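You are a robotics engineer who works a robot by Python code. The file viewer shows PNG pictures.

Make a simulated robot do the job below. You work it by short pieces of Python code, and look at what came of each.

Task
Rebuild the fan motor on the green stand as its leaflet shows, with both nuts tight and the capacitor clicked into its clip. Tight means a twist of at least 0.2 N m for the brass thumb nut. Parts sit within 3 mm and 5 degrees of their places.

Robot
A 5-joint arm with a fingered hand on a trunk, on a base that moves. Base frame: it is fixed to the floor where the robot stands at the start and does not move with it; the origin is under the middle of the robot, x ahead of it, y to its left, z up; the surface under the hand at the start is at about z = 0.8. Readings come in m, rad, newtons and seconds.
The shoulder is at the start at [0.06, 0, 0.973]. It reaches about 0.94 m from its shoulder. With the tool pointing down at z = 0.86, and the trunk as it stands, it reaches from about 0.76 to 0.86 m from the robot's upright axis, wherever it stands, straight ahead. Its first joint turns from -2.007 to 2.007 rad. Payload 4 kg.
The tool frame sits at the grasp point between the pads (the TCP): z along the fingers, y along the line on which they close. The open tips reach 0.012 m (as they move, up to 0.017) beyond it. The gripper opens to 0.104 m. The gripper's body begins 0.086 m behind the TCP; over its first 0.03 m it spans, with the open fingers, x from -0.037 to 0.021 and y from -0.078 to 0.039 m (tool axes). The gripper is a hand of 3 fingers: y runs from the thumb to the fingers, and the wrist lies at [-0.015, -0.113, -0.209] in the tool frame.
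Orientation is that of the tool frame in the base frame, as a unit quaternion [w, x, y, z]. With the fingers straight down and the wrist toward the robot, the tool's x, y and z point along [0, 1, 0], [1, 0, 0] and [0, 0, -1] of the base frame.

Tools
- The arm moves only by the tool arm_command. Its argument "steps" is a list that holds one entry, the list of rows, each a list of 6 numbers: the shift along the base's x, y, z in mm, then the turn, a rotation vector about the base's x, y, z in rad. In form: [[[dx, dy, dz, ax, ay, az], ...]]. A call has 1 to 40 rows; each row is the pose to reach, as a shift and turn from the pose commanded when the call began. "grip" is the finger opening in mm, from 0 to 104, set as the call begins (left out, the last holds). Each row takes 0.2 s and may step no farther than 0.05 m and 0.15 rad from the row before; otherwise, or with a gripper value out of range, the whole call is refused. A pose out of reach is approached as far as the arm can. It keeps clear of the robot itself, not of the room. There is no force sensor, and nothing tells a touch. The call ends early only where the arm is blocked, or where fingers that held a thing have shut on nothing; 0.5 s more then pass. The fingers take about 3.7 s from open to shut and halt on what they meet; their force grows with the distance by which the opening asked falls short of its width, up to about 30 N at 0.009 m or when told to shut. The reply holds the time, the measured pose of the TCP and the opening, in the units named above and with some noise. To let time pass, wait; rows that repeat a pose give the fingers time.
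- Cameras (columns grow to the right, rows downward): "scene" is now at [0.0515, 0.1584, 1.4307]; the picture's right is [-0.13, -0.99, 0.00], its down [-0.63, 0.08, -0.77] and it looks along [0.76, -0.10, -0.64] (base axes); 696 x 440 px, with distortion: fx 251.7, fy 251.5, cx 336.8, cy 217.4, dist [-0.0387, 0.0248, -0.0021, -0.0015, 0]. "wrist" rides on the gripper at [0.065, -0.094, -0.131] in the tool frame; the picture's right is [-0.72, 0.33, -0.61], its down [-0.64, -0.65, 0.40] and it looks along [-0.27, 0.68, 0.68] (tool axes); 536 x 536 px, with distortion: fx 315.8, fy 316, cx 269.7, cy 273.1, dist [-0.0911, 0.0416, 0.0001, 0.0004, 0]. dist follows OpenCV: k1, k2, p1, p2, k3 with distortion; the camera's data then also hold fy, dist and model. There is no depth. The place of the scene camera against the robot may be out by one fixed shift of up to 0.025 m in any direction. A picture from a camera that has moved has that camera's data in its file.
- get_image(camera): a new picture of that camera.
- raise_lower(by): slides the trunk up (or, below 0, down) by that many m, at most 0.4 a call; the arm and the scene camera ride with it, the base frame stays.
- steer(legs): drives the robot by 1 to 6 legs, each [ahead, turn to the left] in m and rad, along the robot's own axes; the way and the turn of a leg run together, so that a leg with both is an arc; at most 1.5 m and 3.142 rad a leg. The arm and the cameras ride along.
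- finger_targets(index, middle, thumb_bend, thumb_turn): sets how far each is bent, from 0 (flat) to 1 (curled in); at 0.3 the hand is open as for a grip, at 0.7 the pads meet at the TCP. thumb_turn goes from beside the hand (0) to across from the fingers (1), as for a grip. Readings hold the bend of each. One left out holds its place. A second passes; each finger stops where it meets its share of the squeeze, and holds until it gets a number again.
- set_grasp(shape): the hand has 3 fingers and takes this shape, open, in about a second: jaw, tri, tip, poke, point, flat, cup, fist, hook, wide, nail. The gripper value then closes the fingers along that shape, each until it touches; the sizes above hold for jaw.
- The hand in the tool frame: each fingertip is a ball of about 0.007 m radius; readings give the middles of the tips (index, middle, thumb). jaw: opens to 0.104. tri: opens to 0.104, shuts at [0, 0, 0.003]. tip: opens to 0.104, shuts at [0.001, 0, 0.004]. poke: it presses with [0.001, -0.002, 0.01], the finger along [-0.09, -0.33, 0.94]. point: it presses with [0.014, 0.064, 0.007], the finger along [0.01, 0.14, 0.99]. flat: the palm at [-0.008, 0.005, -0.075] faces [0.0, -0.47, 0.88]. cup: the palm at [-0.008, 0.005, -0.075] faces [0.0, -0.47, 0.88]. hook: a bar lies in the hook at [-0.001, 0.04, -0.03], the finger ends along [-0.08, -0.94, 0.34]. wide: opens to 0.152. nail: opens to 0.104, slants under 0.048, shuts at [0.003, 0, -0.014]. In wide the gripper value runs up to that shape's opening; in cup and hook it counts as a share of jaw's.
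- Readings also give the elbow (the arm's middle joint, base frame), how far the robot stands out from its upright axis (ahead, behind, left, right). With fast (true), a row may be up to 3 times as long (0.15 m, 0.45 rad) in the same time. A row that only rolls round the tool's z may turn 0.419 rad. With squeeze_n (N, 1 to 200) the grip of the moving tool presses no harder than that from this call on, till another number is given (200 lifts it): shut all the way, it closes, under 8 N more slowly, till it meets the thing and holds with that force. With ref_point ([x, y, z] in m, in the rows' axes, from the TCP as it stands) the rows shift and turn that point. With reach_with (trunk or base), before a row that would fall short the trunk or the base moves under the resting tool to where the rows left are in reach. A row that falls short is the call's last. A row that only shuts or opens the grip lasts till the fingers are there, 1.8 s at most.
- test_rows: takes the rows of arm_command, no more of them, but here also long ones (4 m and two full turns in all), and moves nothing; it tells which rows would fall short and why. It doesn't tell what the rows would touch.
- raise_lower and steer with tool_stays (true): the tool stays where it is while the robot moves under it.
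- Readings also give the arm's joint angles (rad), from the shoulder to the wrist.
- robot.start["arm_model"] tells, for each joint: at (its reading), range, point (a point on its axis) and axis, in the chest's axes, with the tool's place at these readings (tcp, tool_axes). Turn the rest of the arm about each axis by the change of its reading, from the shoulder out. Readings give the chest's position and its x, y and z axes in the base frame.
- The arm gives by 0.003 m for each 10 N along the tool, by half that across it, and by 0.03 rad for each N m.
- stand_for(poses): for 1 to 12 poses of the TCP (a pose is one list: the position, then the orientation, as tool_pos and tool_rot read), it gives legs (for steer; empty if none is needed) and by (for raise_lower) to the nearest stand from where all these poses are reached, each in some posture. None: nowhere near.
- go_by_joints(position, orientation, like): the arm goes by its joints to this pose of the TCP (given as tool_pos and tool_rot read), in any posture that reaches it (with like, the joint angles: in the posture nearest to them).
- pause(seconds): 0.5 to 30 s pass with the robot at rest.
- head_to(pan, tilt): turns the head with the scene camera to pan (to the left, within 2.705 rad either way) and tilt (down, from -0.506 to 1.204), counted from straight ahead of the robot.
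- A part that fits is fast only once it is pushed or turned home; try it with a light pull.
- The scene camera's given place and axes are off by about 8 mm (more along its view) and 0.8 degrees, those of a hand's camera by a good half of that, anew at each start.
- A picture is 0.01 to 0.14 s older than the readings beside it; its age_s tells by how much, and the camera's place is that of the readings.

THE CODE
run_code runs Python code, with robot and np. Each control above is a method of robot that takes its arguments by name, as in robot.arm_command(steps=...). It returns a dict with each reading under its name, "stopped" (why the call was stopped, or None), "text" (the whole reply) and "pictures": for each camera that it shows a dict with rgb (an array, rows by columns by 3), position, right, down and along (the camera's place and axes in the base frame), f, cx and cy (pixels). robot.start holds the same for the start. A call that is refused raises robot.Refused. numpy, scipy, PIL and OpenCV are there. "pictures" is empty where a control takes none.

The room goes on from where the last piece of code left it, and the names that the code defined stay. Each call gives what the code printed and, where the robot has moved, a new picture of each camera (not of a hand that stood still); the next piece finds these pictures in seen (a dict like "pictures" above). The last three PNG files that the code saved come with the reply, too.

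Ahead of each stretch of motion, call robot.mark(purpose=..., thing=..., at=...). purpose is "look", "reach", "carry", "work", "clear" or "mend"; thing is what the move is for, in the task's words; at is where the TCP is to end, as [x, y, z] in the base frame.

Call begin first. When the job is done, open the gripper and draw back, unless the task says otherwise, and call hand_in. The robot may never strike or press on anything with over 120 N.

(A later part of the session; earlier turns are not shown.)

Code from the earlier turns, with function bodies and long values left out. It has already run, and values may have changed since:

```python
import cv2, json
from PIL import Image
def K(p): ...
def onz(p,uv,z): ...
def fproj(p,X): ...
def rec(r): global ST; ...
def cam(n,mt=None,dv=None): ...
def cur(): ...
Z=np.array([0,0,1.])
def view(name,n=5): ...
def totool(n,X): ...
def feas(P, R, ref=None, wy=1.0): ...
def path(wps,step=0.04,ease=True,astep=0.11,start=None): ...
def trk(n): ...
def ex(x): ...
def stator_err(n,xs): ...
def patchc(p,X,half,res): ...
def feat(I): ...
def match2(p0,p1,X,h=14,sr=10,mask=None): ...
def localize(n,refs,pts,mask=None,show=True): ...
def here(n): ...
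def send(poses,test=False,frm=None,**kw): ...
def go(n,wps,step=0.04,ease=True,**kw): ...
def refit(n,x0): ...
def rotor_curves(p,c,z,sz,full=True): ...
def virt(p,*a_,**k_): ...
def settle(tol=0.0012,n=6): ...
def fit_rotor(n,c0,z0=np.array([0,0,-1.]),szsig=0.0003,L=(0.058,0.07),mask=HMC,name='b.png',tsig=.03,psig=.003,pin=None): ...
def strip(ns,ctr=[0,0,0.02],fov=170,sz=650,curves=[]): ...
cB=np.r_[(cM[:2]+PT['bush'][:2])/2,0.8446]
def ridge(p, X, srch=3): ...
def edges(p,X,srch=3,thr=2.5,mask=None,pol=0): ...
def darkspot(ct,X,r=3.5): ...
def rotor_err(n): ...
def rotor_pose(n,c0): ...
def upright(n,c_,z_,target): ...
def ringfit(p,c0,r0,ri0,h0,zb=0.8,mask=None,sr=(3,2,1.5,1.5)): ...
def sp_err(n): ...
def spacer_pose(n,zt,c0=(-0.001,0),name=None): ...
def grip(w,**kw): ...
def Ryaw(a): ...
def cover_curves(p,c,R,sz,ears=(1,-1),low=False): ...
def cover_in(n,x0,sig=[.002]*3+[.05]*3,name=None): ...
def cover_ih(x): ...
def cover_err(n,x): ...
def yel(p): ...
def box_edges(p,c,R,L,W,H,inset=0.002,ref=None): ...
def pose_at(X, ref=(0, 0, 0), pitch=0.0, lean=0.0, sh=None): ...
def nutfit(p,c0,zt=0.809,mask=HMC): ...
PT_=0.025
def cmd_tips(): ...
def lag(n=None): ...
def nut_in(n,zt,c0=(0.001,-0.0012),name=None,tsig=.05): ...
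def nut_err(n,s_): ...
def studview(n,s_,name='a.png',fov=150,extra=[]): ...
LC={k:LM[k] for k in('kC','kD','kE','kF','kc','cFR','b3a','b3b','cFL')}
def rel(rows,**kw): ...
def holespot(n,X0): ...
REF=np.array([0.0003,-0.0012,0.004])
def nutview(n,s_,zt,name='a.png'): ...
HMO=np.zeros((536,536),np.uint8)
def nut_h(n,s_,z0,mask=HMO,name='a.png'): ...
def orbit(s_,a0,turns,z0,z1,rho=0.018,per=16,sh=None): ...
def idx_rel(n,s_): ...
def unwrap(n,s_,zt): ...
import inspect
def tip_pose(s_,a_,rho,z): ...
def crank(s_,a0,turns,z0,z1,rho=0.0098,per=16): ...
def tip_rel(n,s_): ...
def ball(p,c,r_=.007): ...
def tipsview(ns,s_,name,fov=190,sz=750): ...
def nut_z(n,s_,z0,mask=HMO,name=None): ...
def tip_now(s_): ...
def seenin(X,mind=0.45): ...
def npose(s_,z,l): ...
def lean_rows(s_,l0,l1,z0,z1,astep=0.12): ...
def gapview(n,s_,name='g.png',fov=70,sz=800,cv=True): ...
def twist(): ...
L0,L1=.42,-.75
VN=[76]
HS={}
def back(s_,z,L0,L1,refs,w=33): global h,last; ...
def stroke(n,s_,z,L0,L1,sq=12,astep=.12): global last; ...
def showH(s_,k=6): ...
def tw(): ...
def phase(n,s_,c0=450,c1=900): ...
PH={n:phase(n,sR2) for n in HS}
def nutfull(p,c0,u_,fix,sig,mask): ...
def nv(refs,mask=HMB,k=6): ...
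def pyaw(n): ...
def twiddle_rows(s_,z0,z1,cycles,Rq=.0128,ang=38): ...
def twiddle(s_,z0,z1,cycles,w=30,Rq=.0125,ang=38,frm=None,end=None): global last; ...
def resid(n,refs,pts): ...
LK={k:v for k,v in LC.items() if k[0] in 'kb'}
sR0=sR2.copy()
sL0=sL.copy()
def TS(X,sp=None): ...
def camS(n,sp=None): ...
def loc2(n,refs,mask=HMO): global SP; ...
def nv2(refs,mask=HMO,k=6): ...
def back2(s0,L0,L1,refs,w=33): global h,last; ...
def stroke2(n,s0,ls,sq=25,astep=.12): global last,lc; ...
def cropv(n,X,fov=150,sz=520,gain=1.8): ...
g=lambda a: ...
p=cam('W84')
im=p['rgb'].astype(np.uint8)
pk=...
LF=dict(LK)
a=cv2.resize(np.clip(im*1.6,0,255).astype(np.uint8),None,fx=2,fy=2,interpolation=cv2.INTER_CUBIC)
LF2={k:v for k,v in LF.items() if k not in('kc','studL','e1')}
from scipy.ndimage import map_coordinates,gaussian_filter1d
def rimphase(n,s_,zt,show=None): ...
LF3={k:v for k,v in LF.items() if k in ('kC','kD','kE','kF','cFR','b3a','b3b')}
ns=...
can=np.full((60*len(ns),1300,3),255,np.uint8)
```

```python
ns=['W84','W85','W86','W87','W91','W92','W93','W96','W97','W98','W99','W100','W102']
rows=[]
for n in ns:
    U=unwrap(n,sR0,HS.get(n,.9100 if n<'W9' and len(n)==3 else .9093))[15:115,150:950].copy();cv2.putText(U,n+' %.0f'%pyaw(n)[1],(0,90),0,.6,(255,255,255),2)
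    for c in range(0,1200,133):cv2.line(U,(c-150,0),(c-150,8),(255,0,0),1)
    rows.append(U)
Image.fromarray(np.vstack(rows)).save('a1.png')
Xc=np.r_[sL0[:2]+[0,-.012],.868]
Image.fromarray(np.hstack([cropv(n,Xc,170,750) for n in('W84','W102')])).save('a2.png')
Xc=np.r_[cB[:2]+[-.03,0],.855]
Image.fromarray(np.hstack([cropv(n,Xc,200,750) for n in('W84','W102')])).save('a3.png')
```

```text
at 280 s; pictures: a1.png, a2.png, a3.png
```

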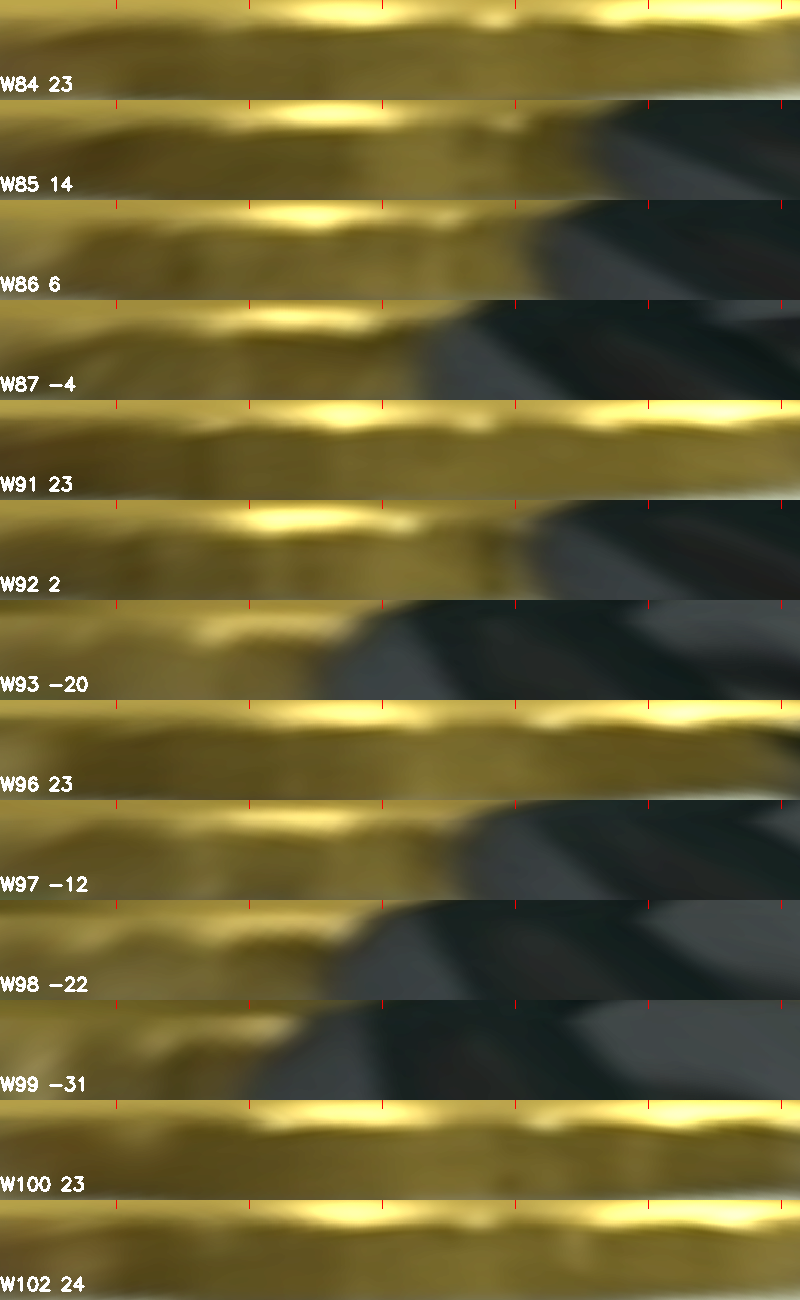

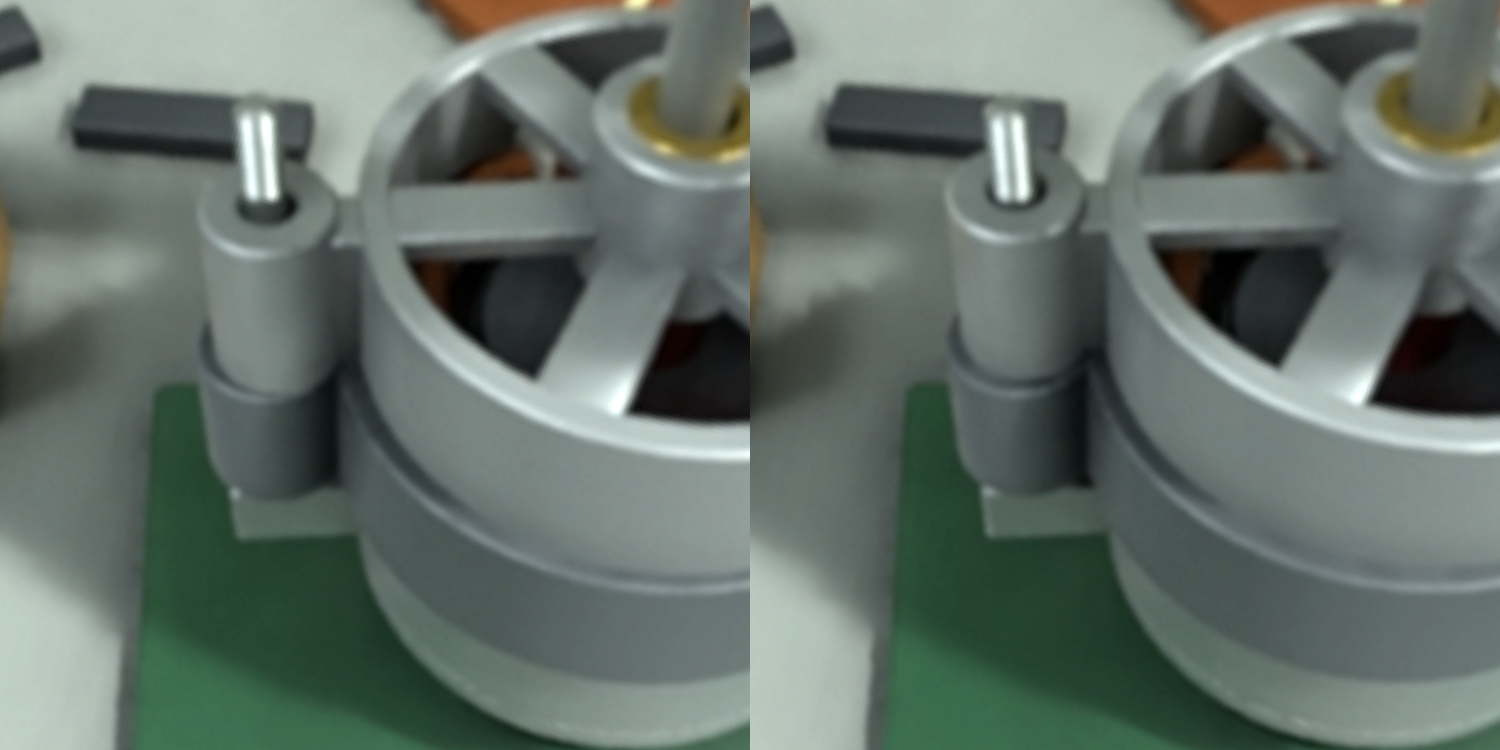

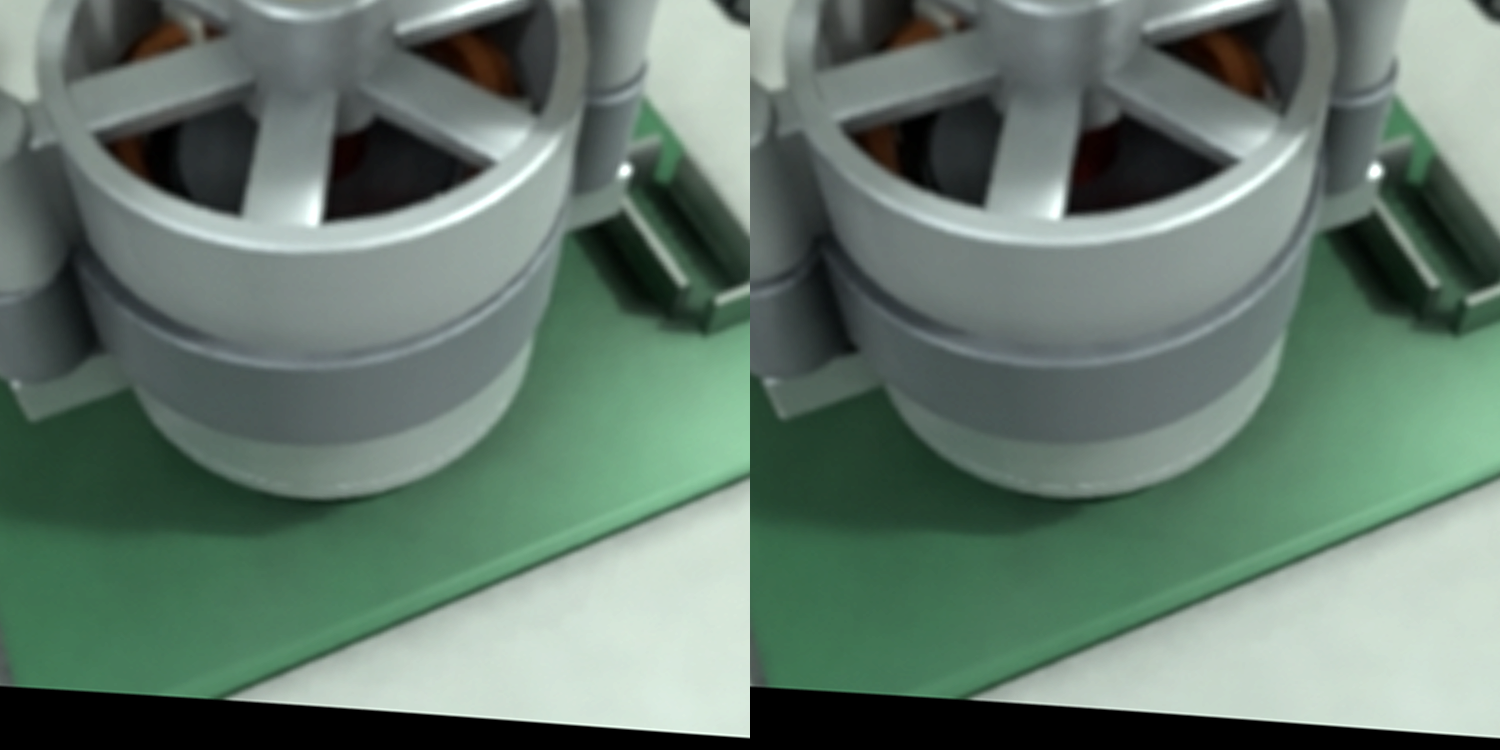

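```python
Xc=np.r_[sR0[:2],.905]
ns=['W83','W84','W91','W96','W100','W102'];ims=[cropv(n,Xc,80,500,1.2) for n in ns]
D=[np.clip(128+4*(g(ims[b])-g(ims[a])),0,255).astype(np.uint8) for a,b in((0,1),(2,3),(2,5))]
top=np.hstack([ims[1],ims[2],ims[5]]);Image.fromarray(np.vstack([top,np.dstack([np.hstack(D)]*3)])).save('a1.png')
for n,im in zip(ns,ims):
    y=(im[...,0].astype(float)+im[...,1])/2-im[...,2];c=y[:,200:300].mean(1);a=c[40:60].mean();b=c[140:155].mean();e=140-((c[60:140]-a)/(b-a)).sum()
    r_=y[215:250].mean(0);a=r_[40:60].mean();b=r_[135:145].mean();e2=135-((r_[60:135]-a)/(b-a)).sum()
    print(n,'far edge row %.2f left edge col %.2f'%(e,e2),np.round((cam(n)['position']-Xc)*1000,1))
ims=[cropv(n,Xc,80,500,1.5) for n in('W76','W95','W101')];Image.fromarray(np.hstack(ims)).save('a2.png')
ims=[cropv(n,np.r_[sL0[:2],.897],70,500,1.5) for n in('W76','W95','W101','W61','W94','W99')];Image.fromarray(np.vstack([np.hstack(ims[:3]),np.hstack(ims[3:])])).save('a3.png')
```

```text
W83 far edge row 127.62 left edge col 110.33 [-125.5   70.7   99.9]
W84 far edge row 129.74 left edge col 108.21 [-126.9   70.9  100.5]
W91 far edge row 133.82 left edge col 111.51 [-125.3   70.4  100.8]
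W96 far edge row 134.58 left edge col 106.16 [-125.    71.5  100.4]
W100 far edge row 135.04 left edge col 107.51 [-125.2   70.6  100. ]
W102 far edge row 135.01 left edge col 112.81 [-127.    70.5  101.3]
at 280 s; pictures: a1.png, a2.png, a3.png
```

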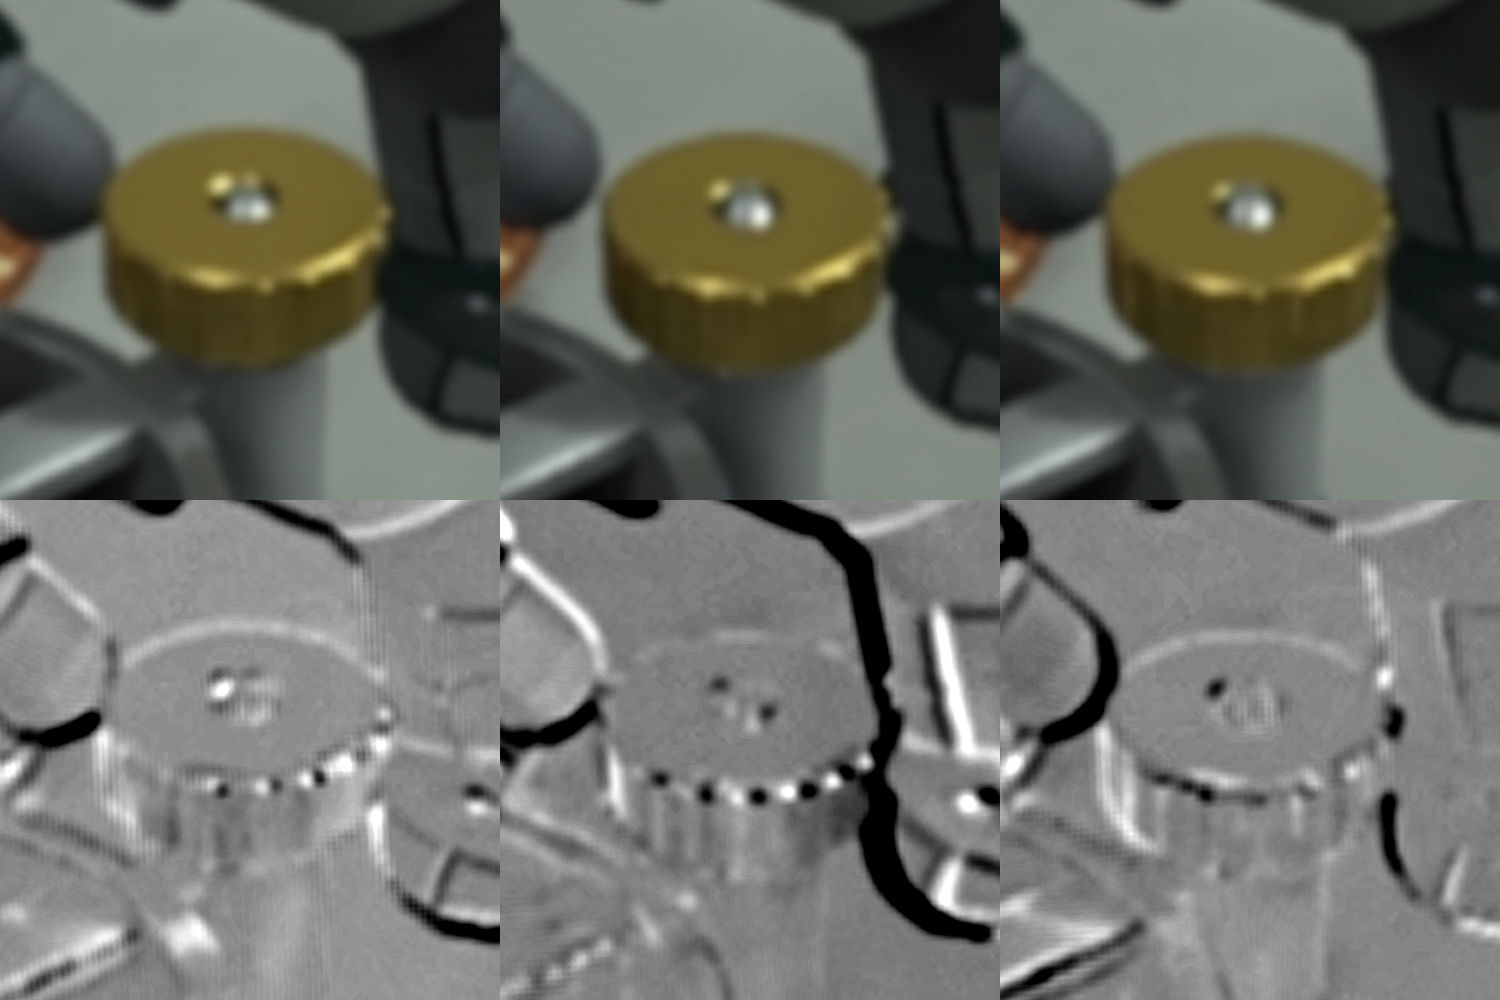

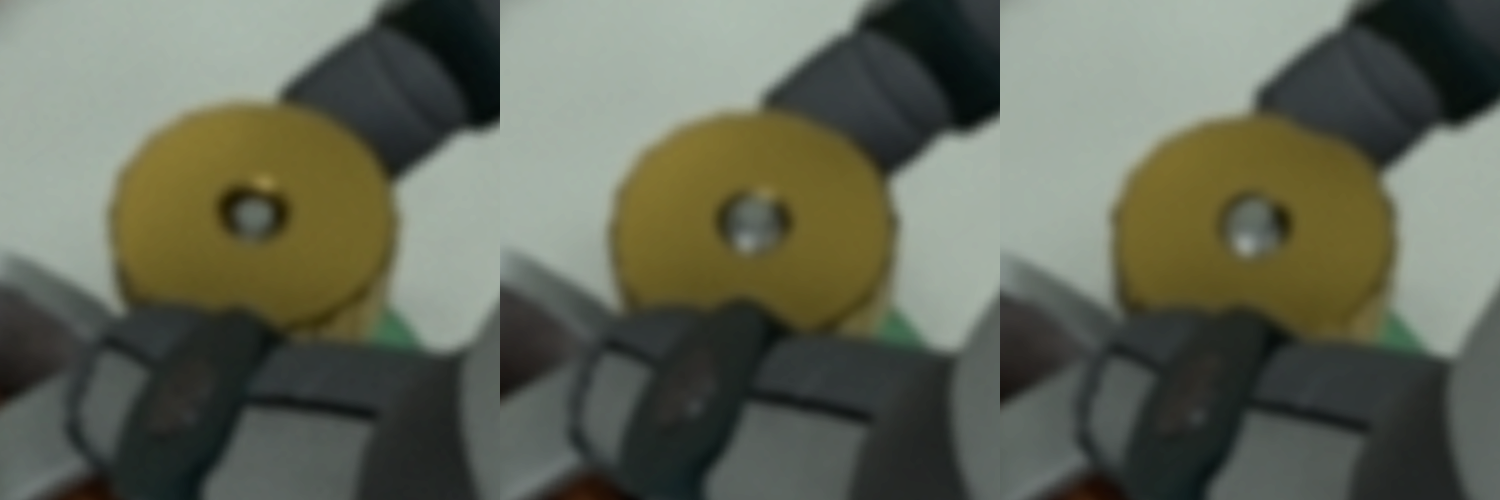

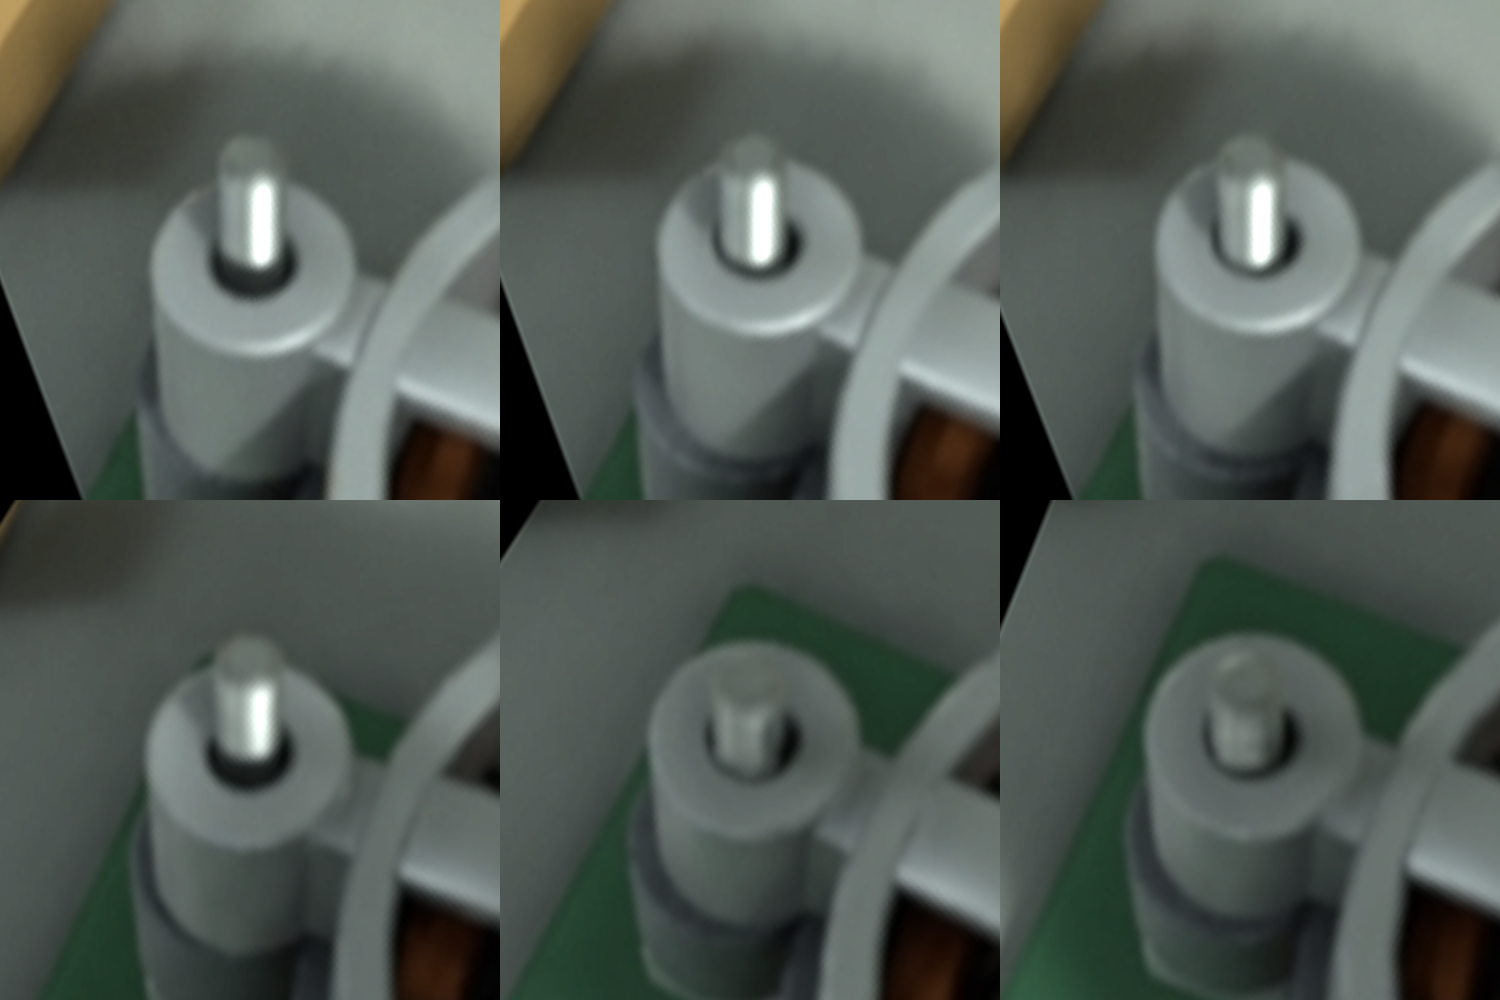

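```python
def topface(n,s_,zt,N=260,half=.013):
    p=cam(n);t=np.linspace(-half,half,N);X=np.stack([s_[0]-t[:,None]+0*t,s_[1]-t[None]+0*t[:,None],np.full((N,N),zt)],-1)
    u=fproj(p,X.reshape(-1,3)).reshape(N,N,2).astype(np.float32);return cv2.remap(p['rgb'].astype(np.float32),u[...,0],u[...,1],cv2.INTER_CUBIC)
ns=['W75','W77','W78','W79','W80','W81','W82','W83','W84','W91','W96','W100','W102']
Tf=np.array([topface(n,sR0,HS[n]+.0004)[...,:2].sum(2) for n in ns]);t=np.linspace(-13,13,260);rr=np.hypot(t[:,None],t[None]);mk=(rr>5)&(rr<10)
Tf=Tf/Tf[:,mk].mean(1)[:,None,None];Rs=Tf-np.median(Tf,0)
ims=[]
for n,r_ in zip(ns,Rs):
    im=np.clip(128+r_*3500,0,255).astype(np.uint8);im[rr>12]=128;cv2.putText(im,n,(0,15),0,.5,0);ims.append(im)
while len(ims)<15:ims.append(ims[0]*0)
Image.fromarray(np.vstack([np.hstack(ims[i:i+5]) for i in(0,5,10)])).save('a1.png')
Us_=np.array([unwrap(n,sR0,HS[n])[...,:2].astype(float).sum(2)[40:118] for n in ns]);Us_/=Us_[:,:,300:850].mean((1,2))[:,None,None]
Image.fromarray(np.clip(128+600*np.vstack(Us_-np.median(Us_,0)),0,255).astype(np.uint8)).save('a2.png')
```

```text
at 280 s; pictures: a1.png, a2.png
```

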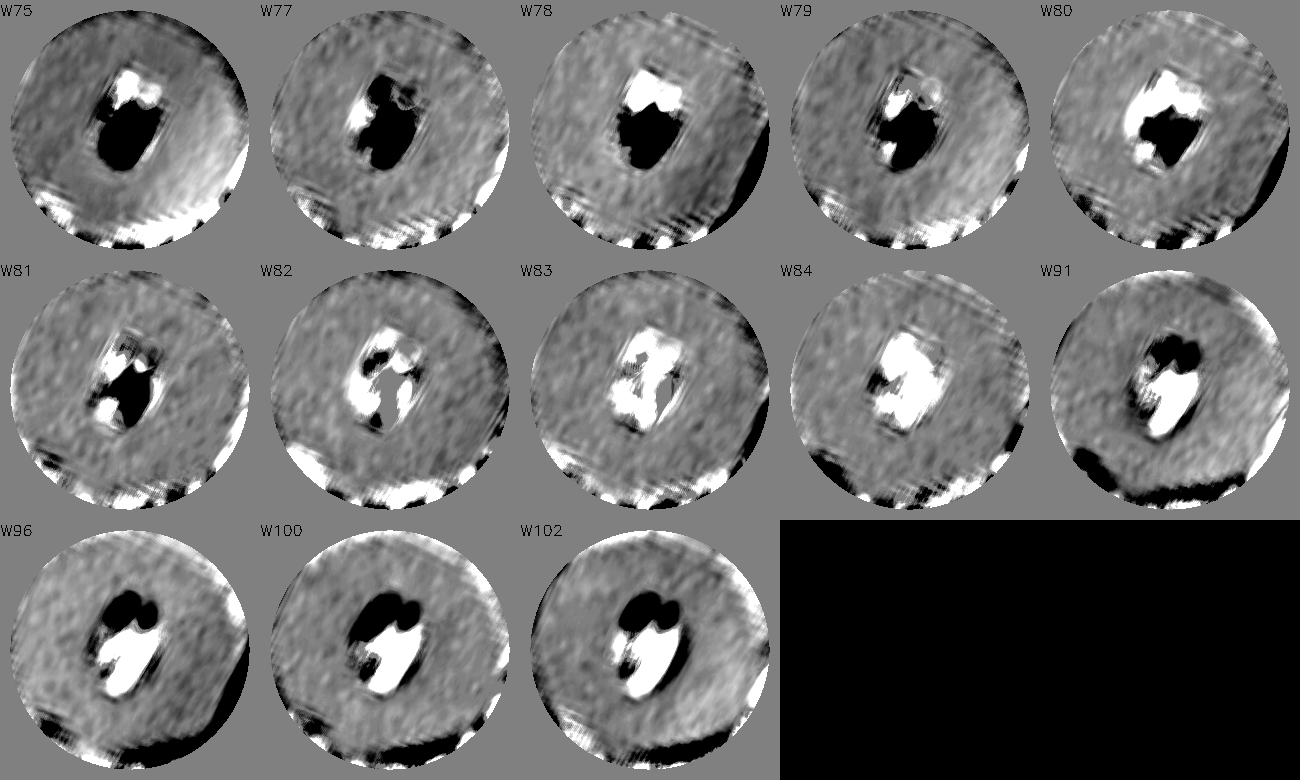

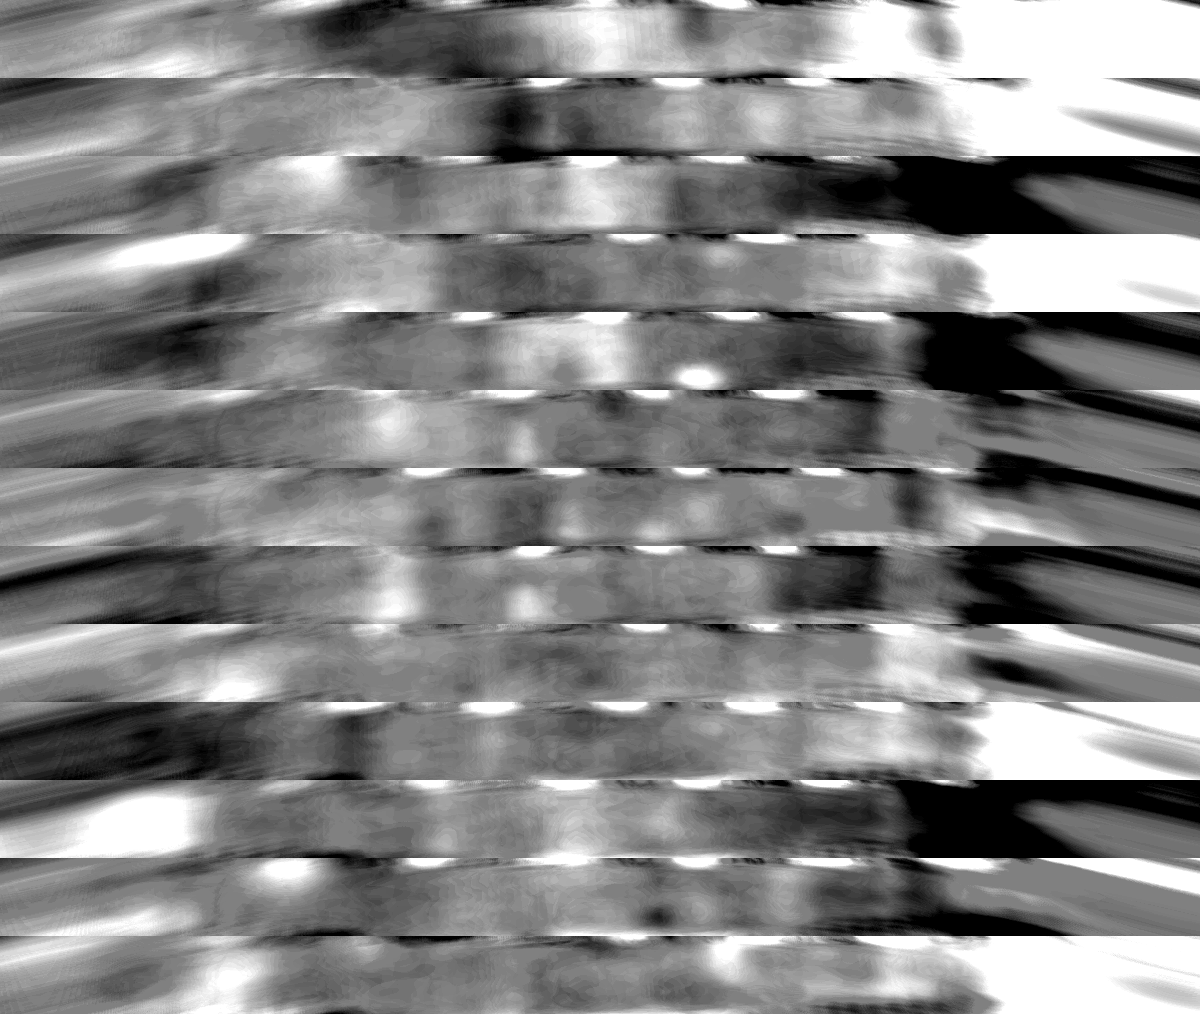

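```python
sR2=sR0.copy();h=.9093;z=h-.0042
LF4={k:v for k,v in LF2.items() if k not in('kD','pl1','wb1')}
def nv3(refs,pts=None,mask=HMO,k=6,show=True):
    VN[0]+=1;n=f'W{VN[0]}';view(n,k);localize(n,refs,pts or LF4,mask=mask,show=show);return n
def strips(ns,s_,name='a1.png',c0=150,c1=950):
    rows=[]
    for n in ns:
        U=unwrap(n,s_,HS.get(n,h))[15:115,c0:c1].copy();cv2.putText(U,n+' %.0f %.0f'%pyaw(n),(0,90),0,.6,(255,255,255),2)
        for c in range(0,1200,133):cv2.line(U,(c-c0,0),(c-c0,8),(255,0,0),1)
        rows.append(U)
    Image.fromarray(np.vstack(rows)).save(name)
last=feas(*here('W102'));lc=L0;seq=['W102']
robot.mark(purpose='work',thing='brass thumb nut',at=[float(v) for v in npose(sR2,z,.1)[0]])
grip(0,squeeze_n=25);twist();seq.append(nv3(['W84']))
for l in (.33,.25,.18,.11):
    ps=[npose(sR2,z,l)];send(ps,frm=last);last=ps[-1];lc=l;twist()
    seq.append(nv3([seq[-1]]))
strips(seq,sR2)
```

```text
t 282.2 stop None pos [0.6474, -0.3578, 0.9091] rot [0.164, 0.532, 0.821, -0.13] w 0.0179 base [0.0322, -0.2523, -0.66] chest [0.031, -0.2508, 1.0506] q [-0.557, 0.429, 0.0, 1.957, 0.0, 0.035, -0.668]
   [[-0.0003, 0.0152, 0.0041], [-0.0093, -0.0027, -0.056], [0.0016, -0.0175, 0.0031]] [0.63, 0.99, 0.62, 1.0]
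   pinch twist deg -3.3 gap 32.8 [-0.0003, 0.0152, 0.0041] [0.0016, -0.0175, 0.0031]
W103 dv [ 0.46  1.08  0.29 -0.27  0.51  3.8 ] 15 pts, med 0.06 bad []
t 282.8 stop None pos [0.6478, -0.3557, 0.9077] rot [0.121, 0.578, 0.799, -0.111] w 0.0171 base [0.0322, -0.2523, -0.66] chest [0.0306, -0.2508, 1.0506] q [-0.55, 0.443, 0.0, 1.916, 0.0, 0.103, -0.539]
  err [-0.8116  0.9714 -1.2062] [ 0.002  -0.     -0.0014] bend [0.64, 1.0, 0.62, 1.0]
   pinch twist deg 1.3 gap 31.4 [-0.0005, 0.0137, 0.0039] [-0.0012, -0.0177, 0.0031]
W104 dv [ 0.55  0.04  0.38 -1.11 -0.67  4.23] 14 pts, med 0.22 bad ['wb3', 'wbh', 'cl1']
t 283.5 stop None pos [0.6503, -0.3563, 0.9078] rot [0.086, 0.621, 0.773, -0.092] w 0.0171 base [0.0322, -0.2523, -0.658] chest [0.0305, -0.2505, 1.0505] q [-0.543, 0.454, 0.0, 1.888, 0.0, 0.148, -0.419]
  err [ 0.7361  1.4428 -1.5261] [ 0.0011 -0.0029  0.0001] bend [0.65, 1.0, 0.62, 1.0]
   pinch twist deg 5.1 gap 32.5 [0.0003, 0.0137, 0.0023] [-0.0026, -0.0187, 0.0027]
W105 dv [-0.56  0.39  0.65 -2.98 -1.96  3.64] 15 pts, med 0.18 bad ['wbh', 'cl1']
t 284.1 stop None pos [0.6483, -0.3568, 0.9087] rot [0.054, 0.661, 0.744, -0.074] w 0.0173 base [0.0323, -0.2523, -0.66] chest [0.0307, -0.2507, 1.0506] q [-0.532, 0.459, 0.0, 1.871, 0.0, 0.182, -0.307]
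  err [-0.7123  0.593  -1.0039] [ 0.0011 -0.001  -0.0021] bend [0.65, 1.0, 0.62, 1.0]
   pinch twist deg 9.9 gap 32.6 [0.002, 0.0136, 0.0045] [-0.0036, -0.0184, 0.0018]
W106 dv [ 0.88  0.49  0.07 -2.18 -3.66  5.86] 15 pts, med 0.15 bad ['wb3', 'wbh', 'cl1']
t 284.7 stop None pos [0.6484, -0.3566, 0.9087] rot [0.028, 0.699, 0.713, -0.05] w 0.0169 base [0.0323, -0.2523, -0.66] chest [0.0308, -0.2508, 1.0506] q [-0.527, 0.461, 0.0, 1.864, 0.0, 0.197, -0.192]
  err [-0.5516  1.6733 -0.8814] [-0.0005 -0.0059  0.0029] bend [0.66, 1.0, 0.62, 1.0]
   pinch twist deg 14.9 gap 32.3 [0.0027, 0.013, 0.0027] [-0.0056, -0.0182, 0.0024]
W107 dv [ 0.76  0.04 -0.21 -2.65 -1.65  3.95] 13 pts, med 0.12 bad ['wb3']
at 285 s; pictures: scene, wrist, a1.png
```

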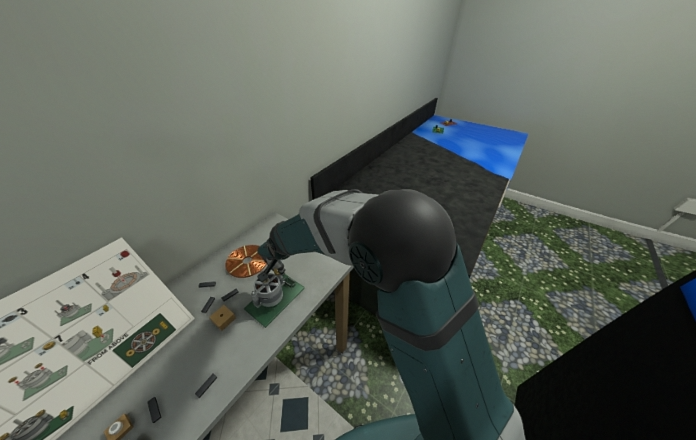

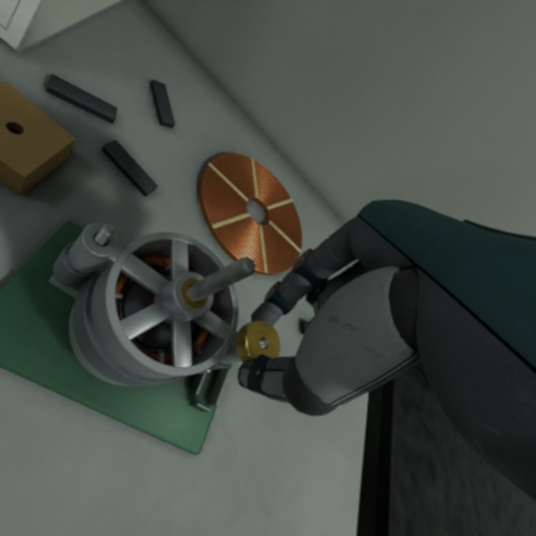

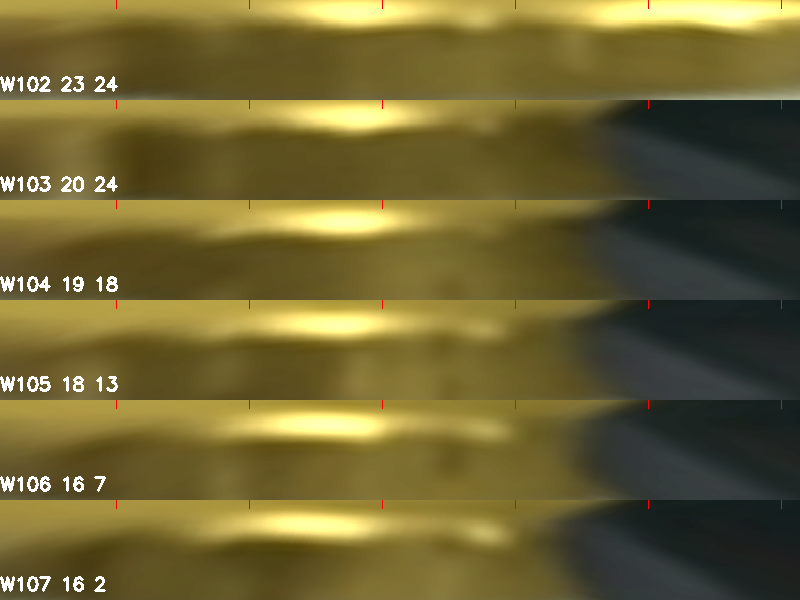

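```python
for i,l in enumerate((.05,-.01,-.07)):
    ps=[npose(sR2,z,l)];send(ps,frm=last,**(dict(grip=0,squeeze_n=200) if i==0 else {}));last=ps[-1];lc=l;twist()
    seq.append(nv3([seq[-1]]))
    if tw()<8 or tw()>30:break
strips(seq[-6:],sR2)
```

```text
t 285.3 stop None pos [0.6492, -0.3569, 0.9091] rot [0.005, 0.731, 0.681, -0.029] w 0.0157 base [0.0322, -0.2523, -0.66] chest [0.0307, -0.2509, 1.0506] q [-0.52, 0.463, 0.0, 1.861, 0.0, 0.202, -0.086]
  err [ 0.2466  1.7575 -0.5889] [ 0.0001 -0.0081  0.002 ] bend [0.66, 1.0, 0.62, 1.0]
   pinch twist deg 12.6 gap 31.7 [0.0014, 0.0126, 0.0034] [-0.0055, -0.0183, 0.0019]
W108 dv [ 0.36  0.46 -0.68 -1.78 -1.06  7.23] 11 pts, med 0.11 bad ['wb3']
t 285.9 stop None pos [0.6492, -0.3568, 0.9092] rot [-0.016, 0.761, 0.649, -0.01] w 0.0157 base [0.0322, -0.2523, -0.66] chest [0.0307, -0.2509, 1.0506] q [-0.515, 0.463, 0.0, 1.862, 0.0, 0.208, 0.012]
  err [ 0.1076  2.4902 -0.6595] [-0.0037 -0.0022  0.0088] bend [0.66, 1.0, 0.62, 1.0]
   pinch twist deg 14.3 gap 31.5 [0.0014, 0.0126, 0.0034] [-0.0064, -0.0179, 0.0027]
W109 dv [ 0.36  0.31 -0.37 -0.95 -3.48  4.36] 11 pts, med 0.07 bad ['wb3']
t 286.6 stop None pos [0.6568, -0.3555, 0.9082] rot [-0.033, 0.789, 0.613, 0.019] w 0.0116 base [0.0325, -0.2525, -0.658] chest [0.0334, -0.2498, 1.051] q [-0.508, 0.468, 0.0, 1.859, 0.0, 0.192, 0.124]
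  err [ 8.0664  3.9837 -1.1031] [-0.0018 -0.011   0.0059] bend [0.71, 1.0, 0.78, 0.97]
   pinch twist deg -132.9 gap 20.2 [0.0018, 0.0044, 0.0003] [0.0131, 0.0149, -0.0127]
W110 dv [-1.63 -0.72  0.68 -1.25 -1.52  0.97] 10 pts, med 0.13 bad []
at 288 s; pictures: scene, wrist, a1.png
```

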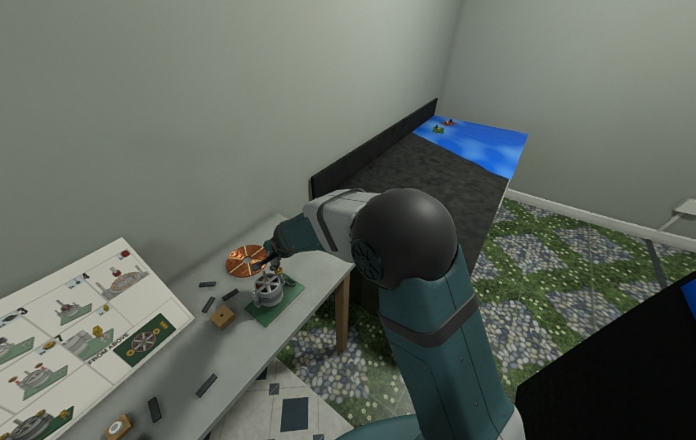

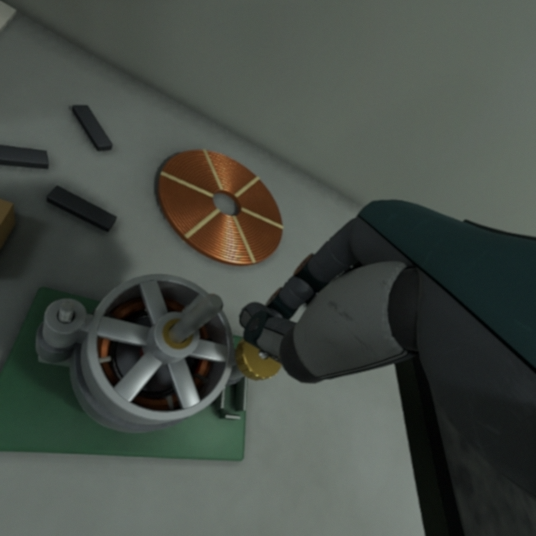

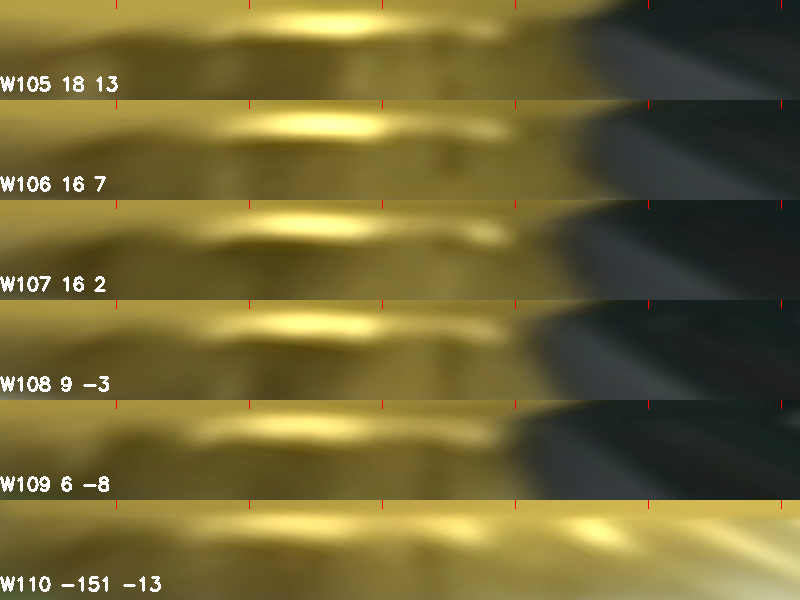

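```python
tipsview(['W109','W110'],sR2,'a2.png',fov=170)
print(robot.test_rows(steps=[[[0,0,0,0,0,0]]])['text'])
tg=pose_at(np.r_[sR2[:2],.932],ref=REF,pitch=PT_)
robot.mark(purpose='mend',thing='brass thumb nut',at=[float(v) for v in tg[0]])
ps=[(last[0]+[.003,0,.006],last[1]),(last[0]+[.003,0,.015],last[1]),(tg[0]-[-.001,0,.004],tg[1]),tg]
send(ps,frm=last);last=tg;twist()
n1=nv3(['W73'],LF3);h1,im=nut_z(n1,sR2,h,name='a3.png');print(h1);lag(n1)
```

```text
every row is in reach
fingertips at the last pose, as now bent (base frame): [[0.659, -0.361, 0.906], [0.647, -0.373, 0.97], [0.657, -0.351, 0.913]]
t 288.9 stop stopped in row 4: the held thing left the tool; the commanded pose is now the measured one pos [0.6503, -0.3584, 0.9354] rot [0.009, 0.759, 0.651, 0.011] w 0.0066 base [0.0322, -0.2523, -0.66] chest [0.0309, -0.2503, 1.0511] q [-0.511, 0.398, 0.0, 1.899, 0.0, 0.169, 0.005]
  err [ 1.261   0.554  -0.9628] [ 0.003  -0.0046 -0.001 ] bend [0.67, 0.93, 0.71, 1.0]
t: 288.9
tool_pos: [0.6503, -0.3584, 0.9354]
tool_rot: [0.009, 0.759, 0.651, 0.011]
width: 0.0066
shape: tip
bend: [0.67, 0.93, 0.71, 1.0]
fingertips: [[0.0013, 0.011, 0.0029], [-0.0091, -0.004, -0.0471], [-0.0001, -0.0053, 0.0021]]
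joint angles: [-0.511, 0.398, 0.0, 1.899, 0.0, 0.169, 0.005]
elbow: [0.2439, -0.3151, 1.3498]
joints allow a turn about the tool's z of: [0.0, 0.0]
trunk travel left (down, up): [-0.564, 0.426]
robot x, y, heading: [0.0322, -0.2523, -0.66]
stands out: [0.6, 0.286, 0.333, 0.326]
chest position: [0.0309, -0.2503, 1.0511]
chest axes: [[0.7895, -0.6138, -0.0002], [0.6138, 0.7895, -0.0002], [0.0003, 0.0, 1.0]]
head pan, tilt: [-0.129, 0.693]
stopped in row 4: the held thing left the tool; the commanded pose is now the measured one
   pinch twist deg 4.9 gap 16.4 [0.0013, 0.011, 0.0029] [-0.0001, -0.0053, 0.0021]
W111 dv [ 0.44  0.26 -0.33 -0.9   0.86  1.3 ] 7 pts, med 0.12 bad []
efit n 54 med 0.24 x [-0.     -0.      0.9086] sd*1e3 [0.03 0.03 0.14]
0.9085641237788358
actual - commanded (mm) [[2.6, 1.0, -0.4], [0.6, 0.9, -1.5], [-1.7, 1.3, -0.9]]
at 289 s; pictures: scene, wrist, a2.png, a3.png
```

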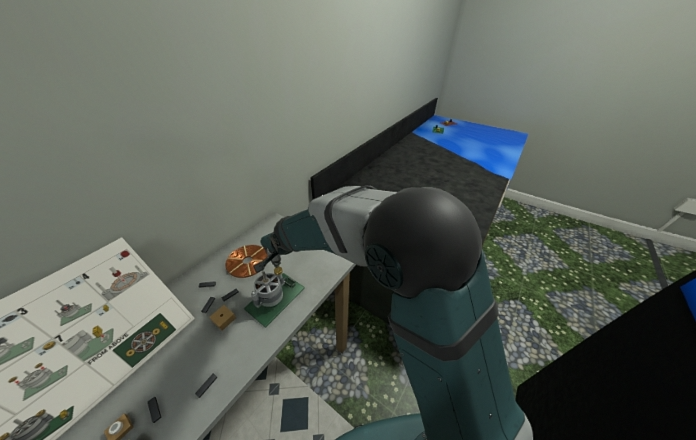

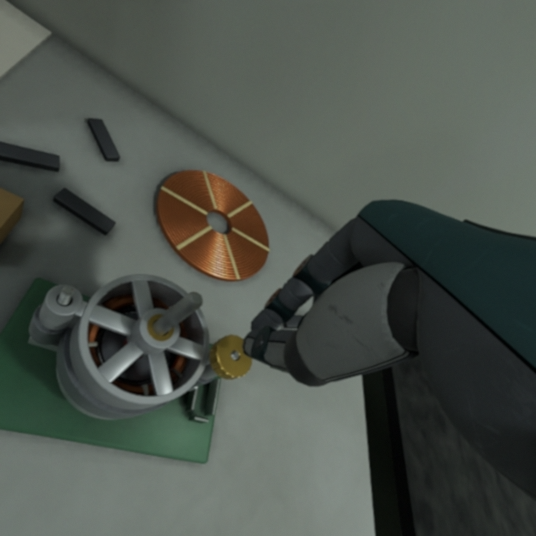

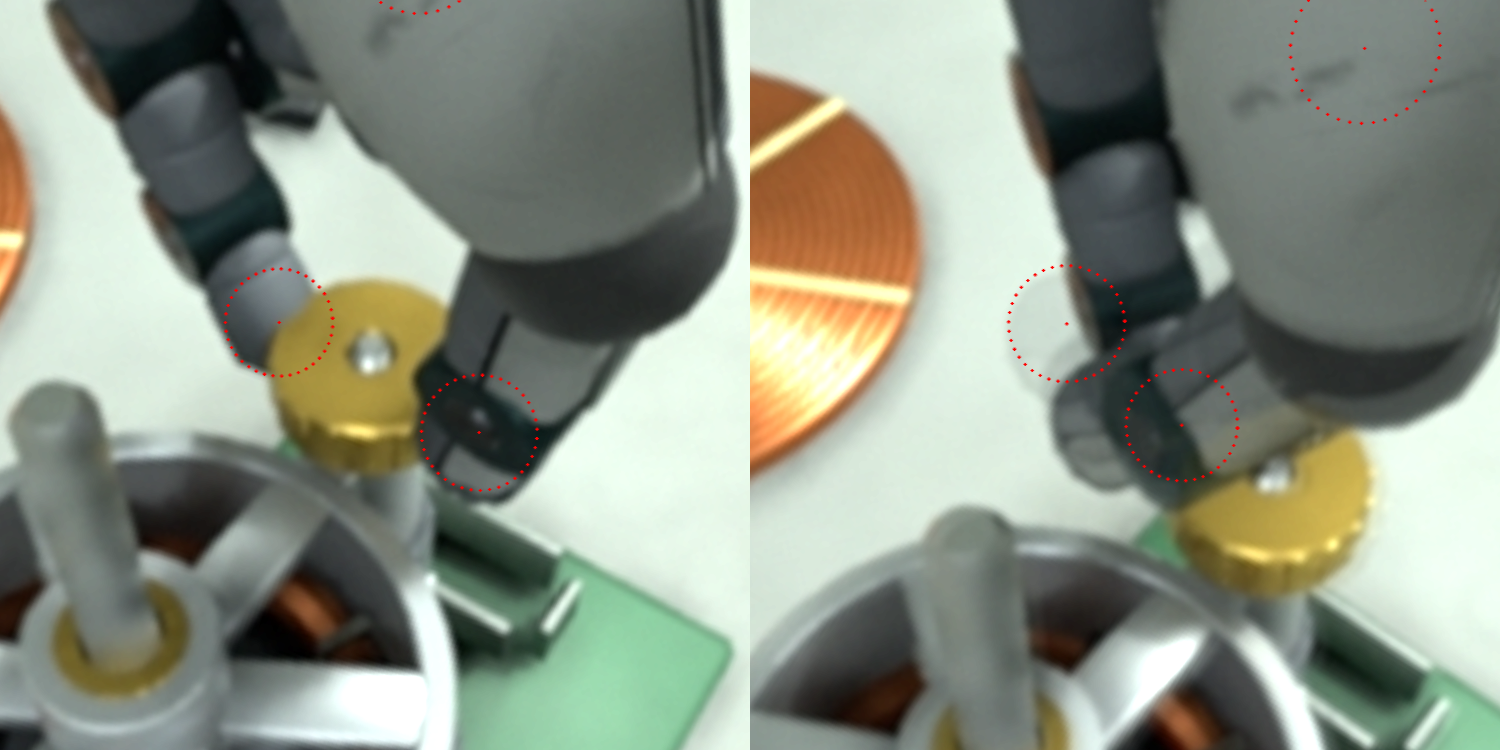

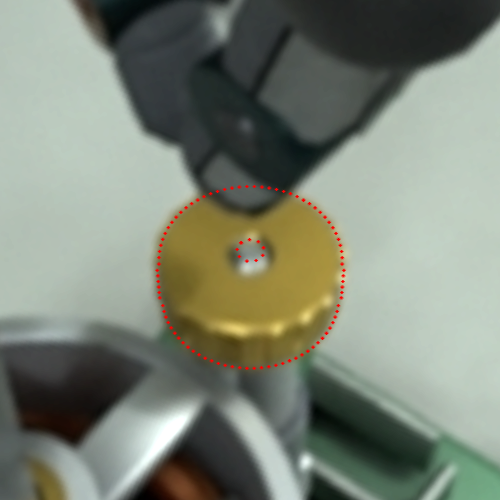

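```python
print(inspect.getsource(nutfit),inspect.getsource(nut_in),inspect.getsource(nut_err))
nB=np.array([.582,.2937,.8122]);GR=np.array([0.0003,-0.0008,0.0035])
tg=pose_at(np.r_[nB[:2],.8315],ref=GR,pitch=PT_)
robot.mark(purpose='reach',thing='brass thumb nut',at=[float(v) for v in np.r_[tg[0][:2],.8128]])
wps=[np.array([.646,-.352,.972]),np.array([.635,-.25,.985]),np.array([.595,.20,.90]),pose_at(np.r_[nB[:2]+[0,-.008],.856],ref=GR,pitch=PT_),tg]
f=feas(*cur());ps=path(wps,.042,True,start=f);print(len(ps));send(ps,test=True,frm=f)
r=send(ps,frm=f,grip=35);last=tg
view('W112');VN[0]=112
p=cam('W112');x,im=nutfull(p,nB,Z,[.0121,.0085],[.01,.01,.00001,.0003,.0003],HMO);nB2=nB+x[:3];print(nB2,totool('W112',nB2),ST['fingertips']);Image.fromarray(im[:520]).save('a1.png')
```

```text
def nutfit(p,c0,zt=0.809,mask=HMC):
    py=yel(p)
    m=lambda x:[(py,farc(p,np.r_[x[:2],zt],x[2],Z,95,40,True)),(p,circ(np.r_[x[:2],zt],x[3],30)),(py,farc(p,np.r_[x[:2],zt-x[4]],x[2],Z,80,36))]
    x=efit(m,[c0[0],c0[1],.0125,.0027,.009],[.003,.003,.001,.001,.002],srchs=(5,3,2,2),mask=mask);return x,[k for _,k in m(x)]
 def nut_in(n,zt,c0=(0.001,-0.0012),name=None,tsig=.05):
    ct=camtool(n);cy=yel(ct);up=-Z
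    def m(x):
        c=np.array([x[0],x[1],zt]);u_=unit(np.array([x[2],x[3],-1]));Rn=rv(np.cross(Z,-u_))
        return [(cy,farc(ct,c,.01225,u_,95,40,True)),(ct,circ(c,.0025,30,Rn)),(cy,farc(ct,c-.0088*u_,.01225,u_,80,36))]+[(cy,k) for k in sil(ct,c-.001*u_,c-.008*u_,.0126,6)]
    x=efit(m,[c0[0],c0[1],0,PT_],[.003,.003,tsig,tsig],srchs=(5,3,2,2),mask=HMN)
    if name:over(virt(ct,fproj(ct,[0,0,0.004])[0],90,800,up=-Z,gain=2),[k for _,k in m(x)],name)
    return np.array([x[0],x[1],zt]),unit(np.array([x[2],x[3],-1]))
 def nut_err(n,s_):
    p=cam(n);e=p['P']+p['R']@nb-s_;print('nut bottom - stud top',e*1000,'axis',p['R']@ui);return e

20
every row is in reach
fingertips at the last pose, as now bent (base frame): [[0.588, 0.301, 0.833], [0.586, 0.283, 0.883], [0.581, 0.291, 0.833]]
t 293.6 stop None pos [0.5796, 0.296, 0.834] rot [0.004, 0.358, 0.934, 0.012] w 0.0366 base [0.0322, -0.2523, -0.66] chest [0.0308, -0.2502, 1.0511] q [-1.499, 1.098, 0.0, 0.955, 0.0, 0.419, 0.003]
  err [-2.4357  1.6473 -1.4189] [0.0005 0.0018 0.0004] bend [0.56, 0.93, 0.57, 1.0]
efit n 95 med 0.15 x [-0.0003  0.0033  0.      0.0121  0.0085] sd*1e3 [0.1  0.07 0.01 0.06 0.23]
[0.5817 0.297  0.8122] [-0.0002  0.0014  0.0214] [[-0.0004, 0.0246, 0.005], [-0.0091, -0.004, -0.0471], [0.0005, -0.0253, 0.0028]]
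at 294 s; pictures: scene, wrist, a1.png
```

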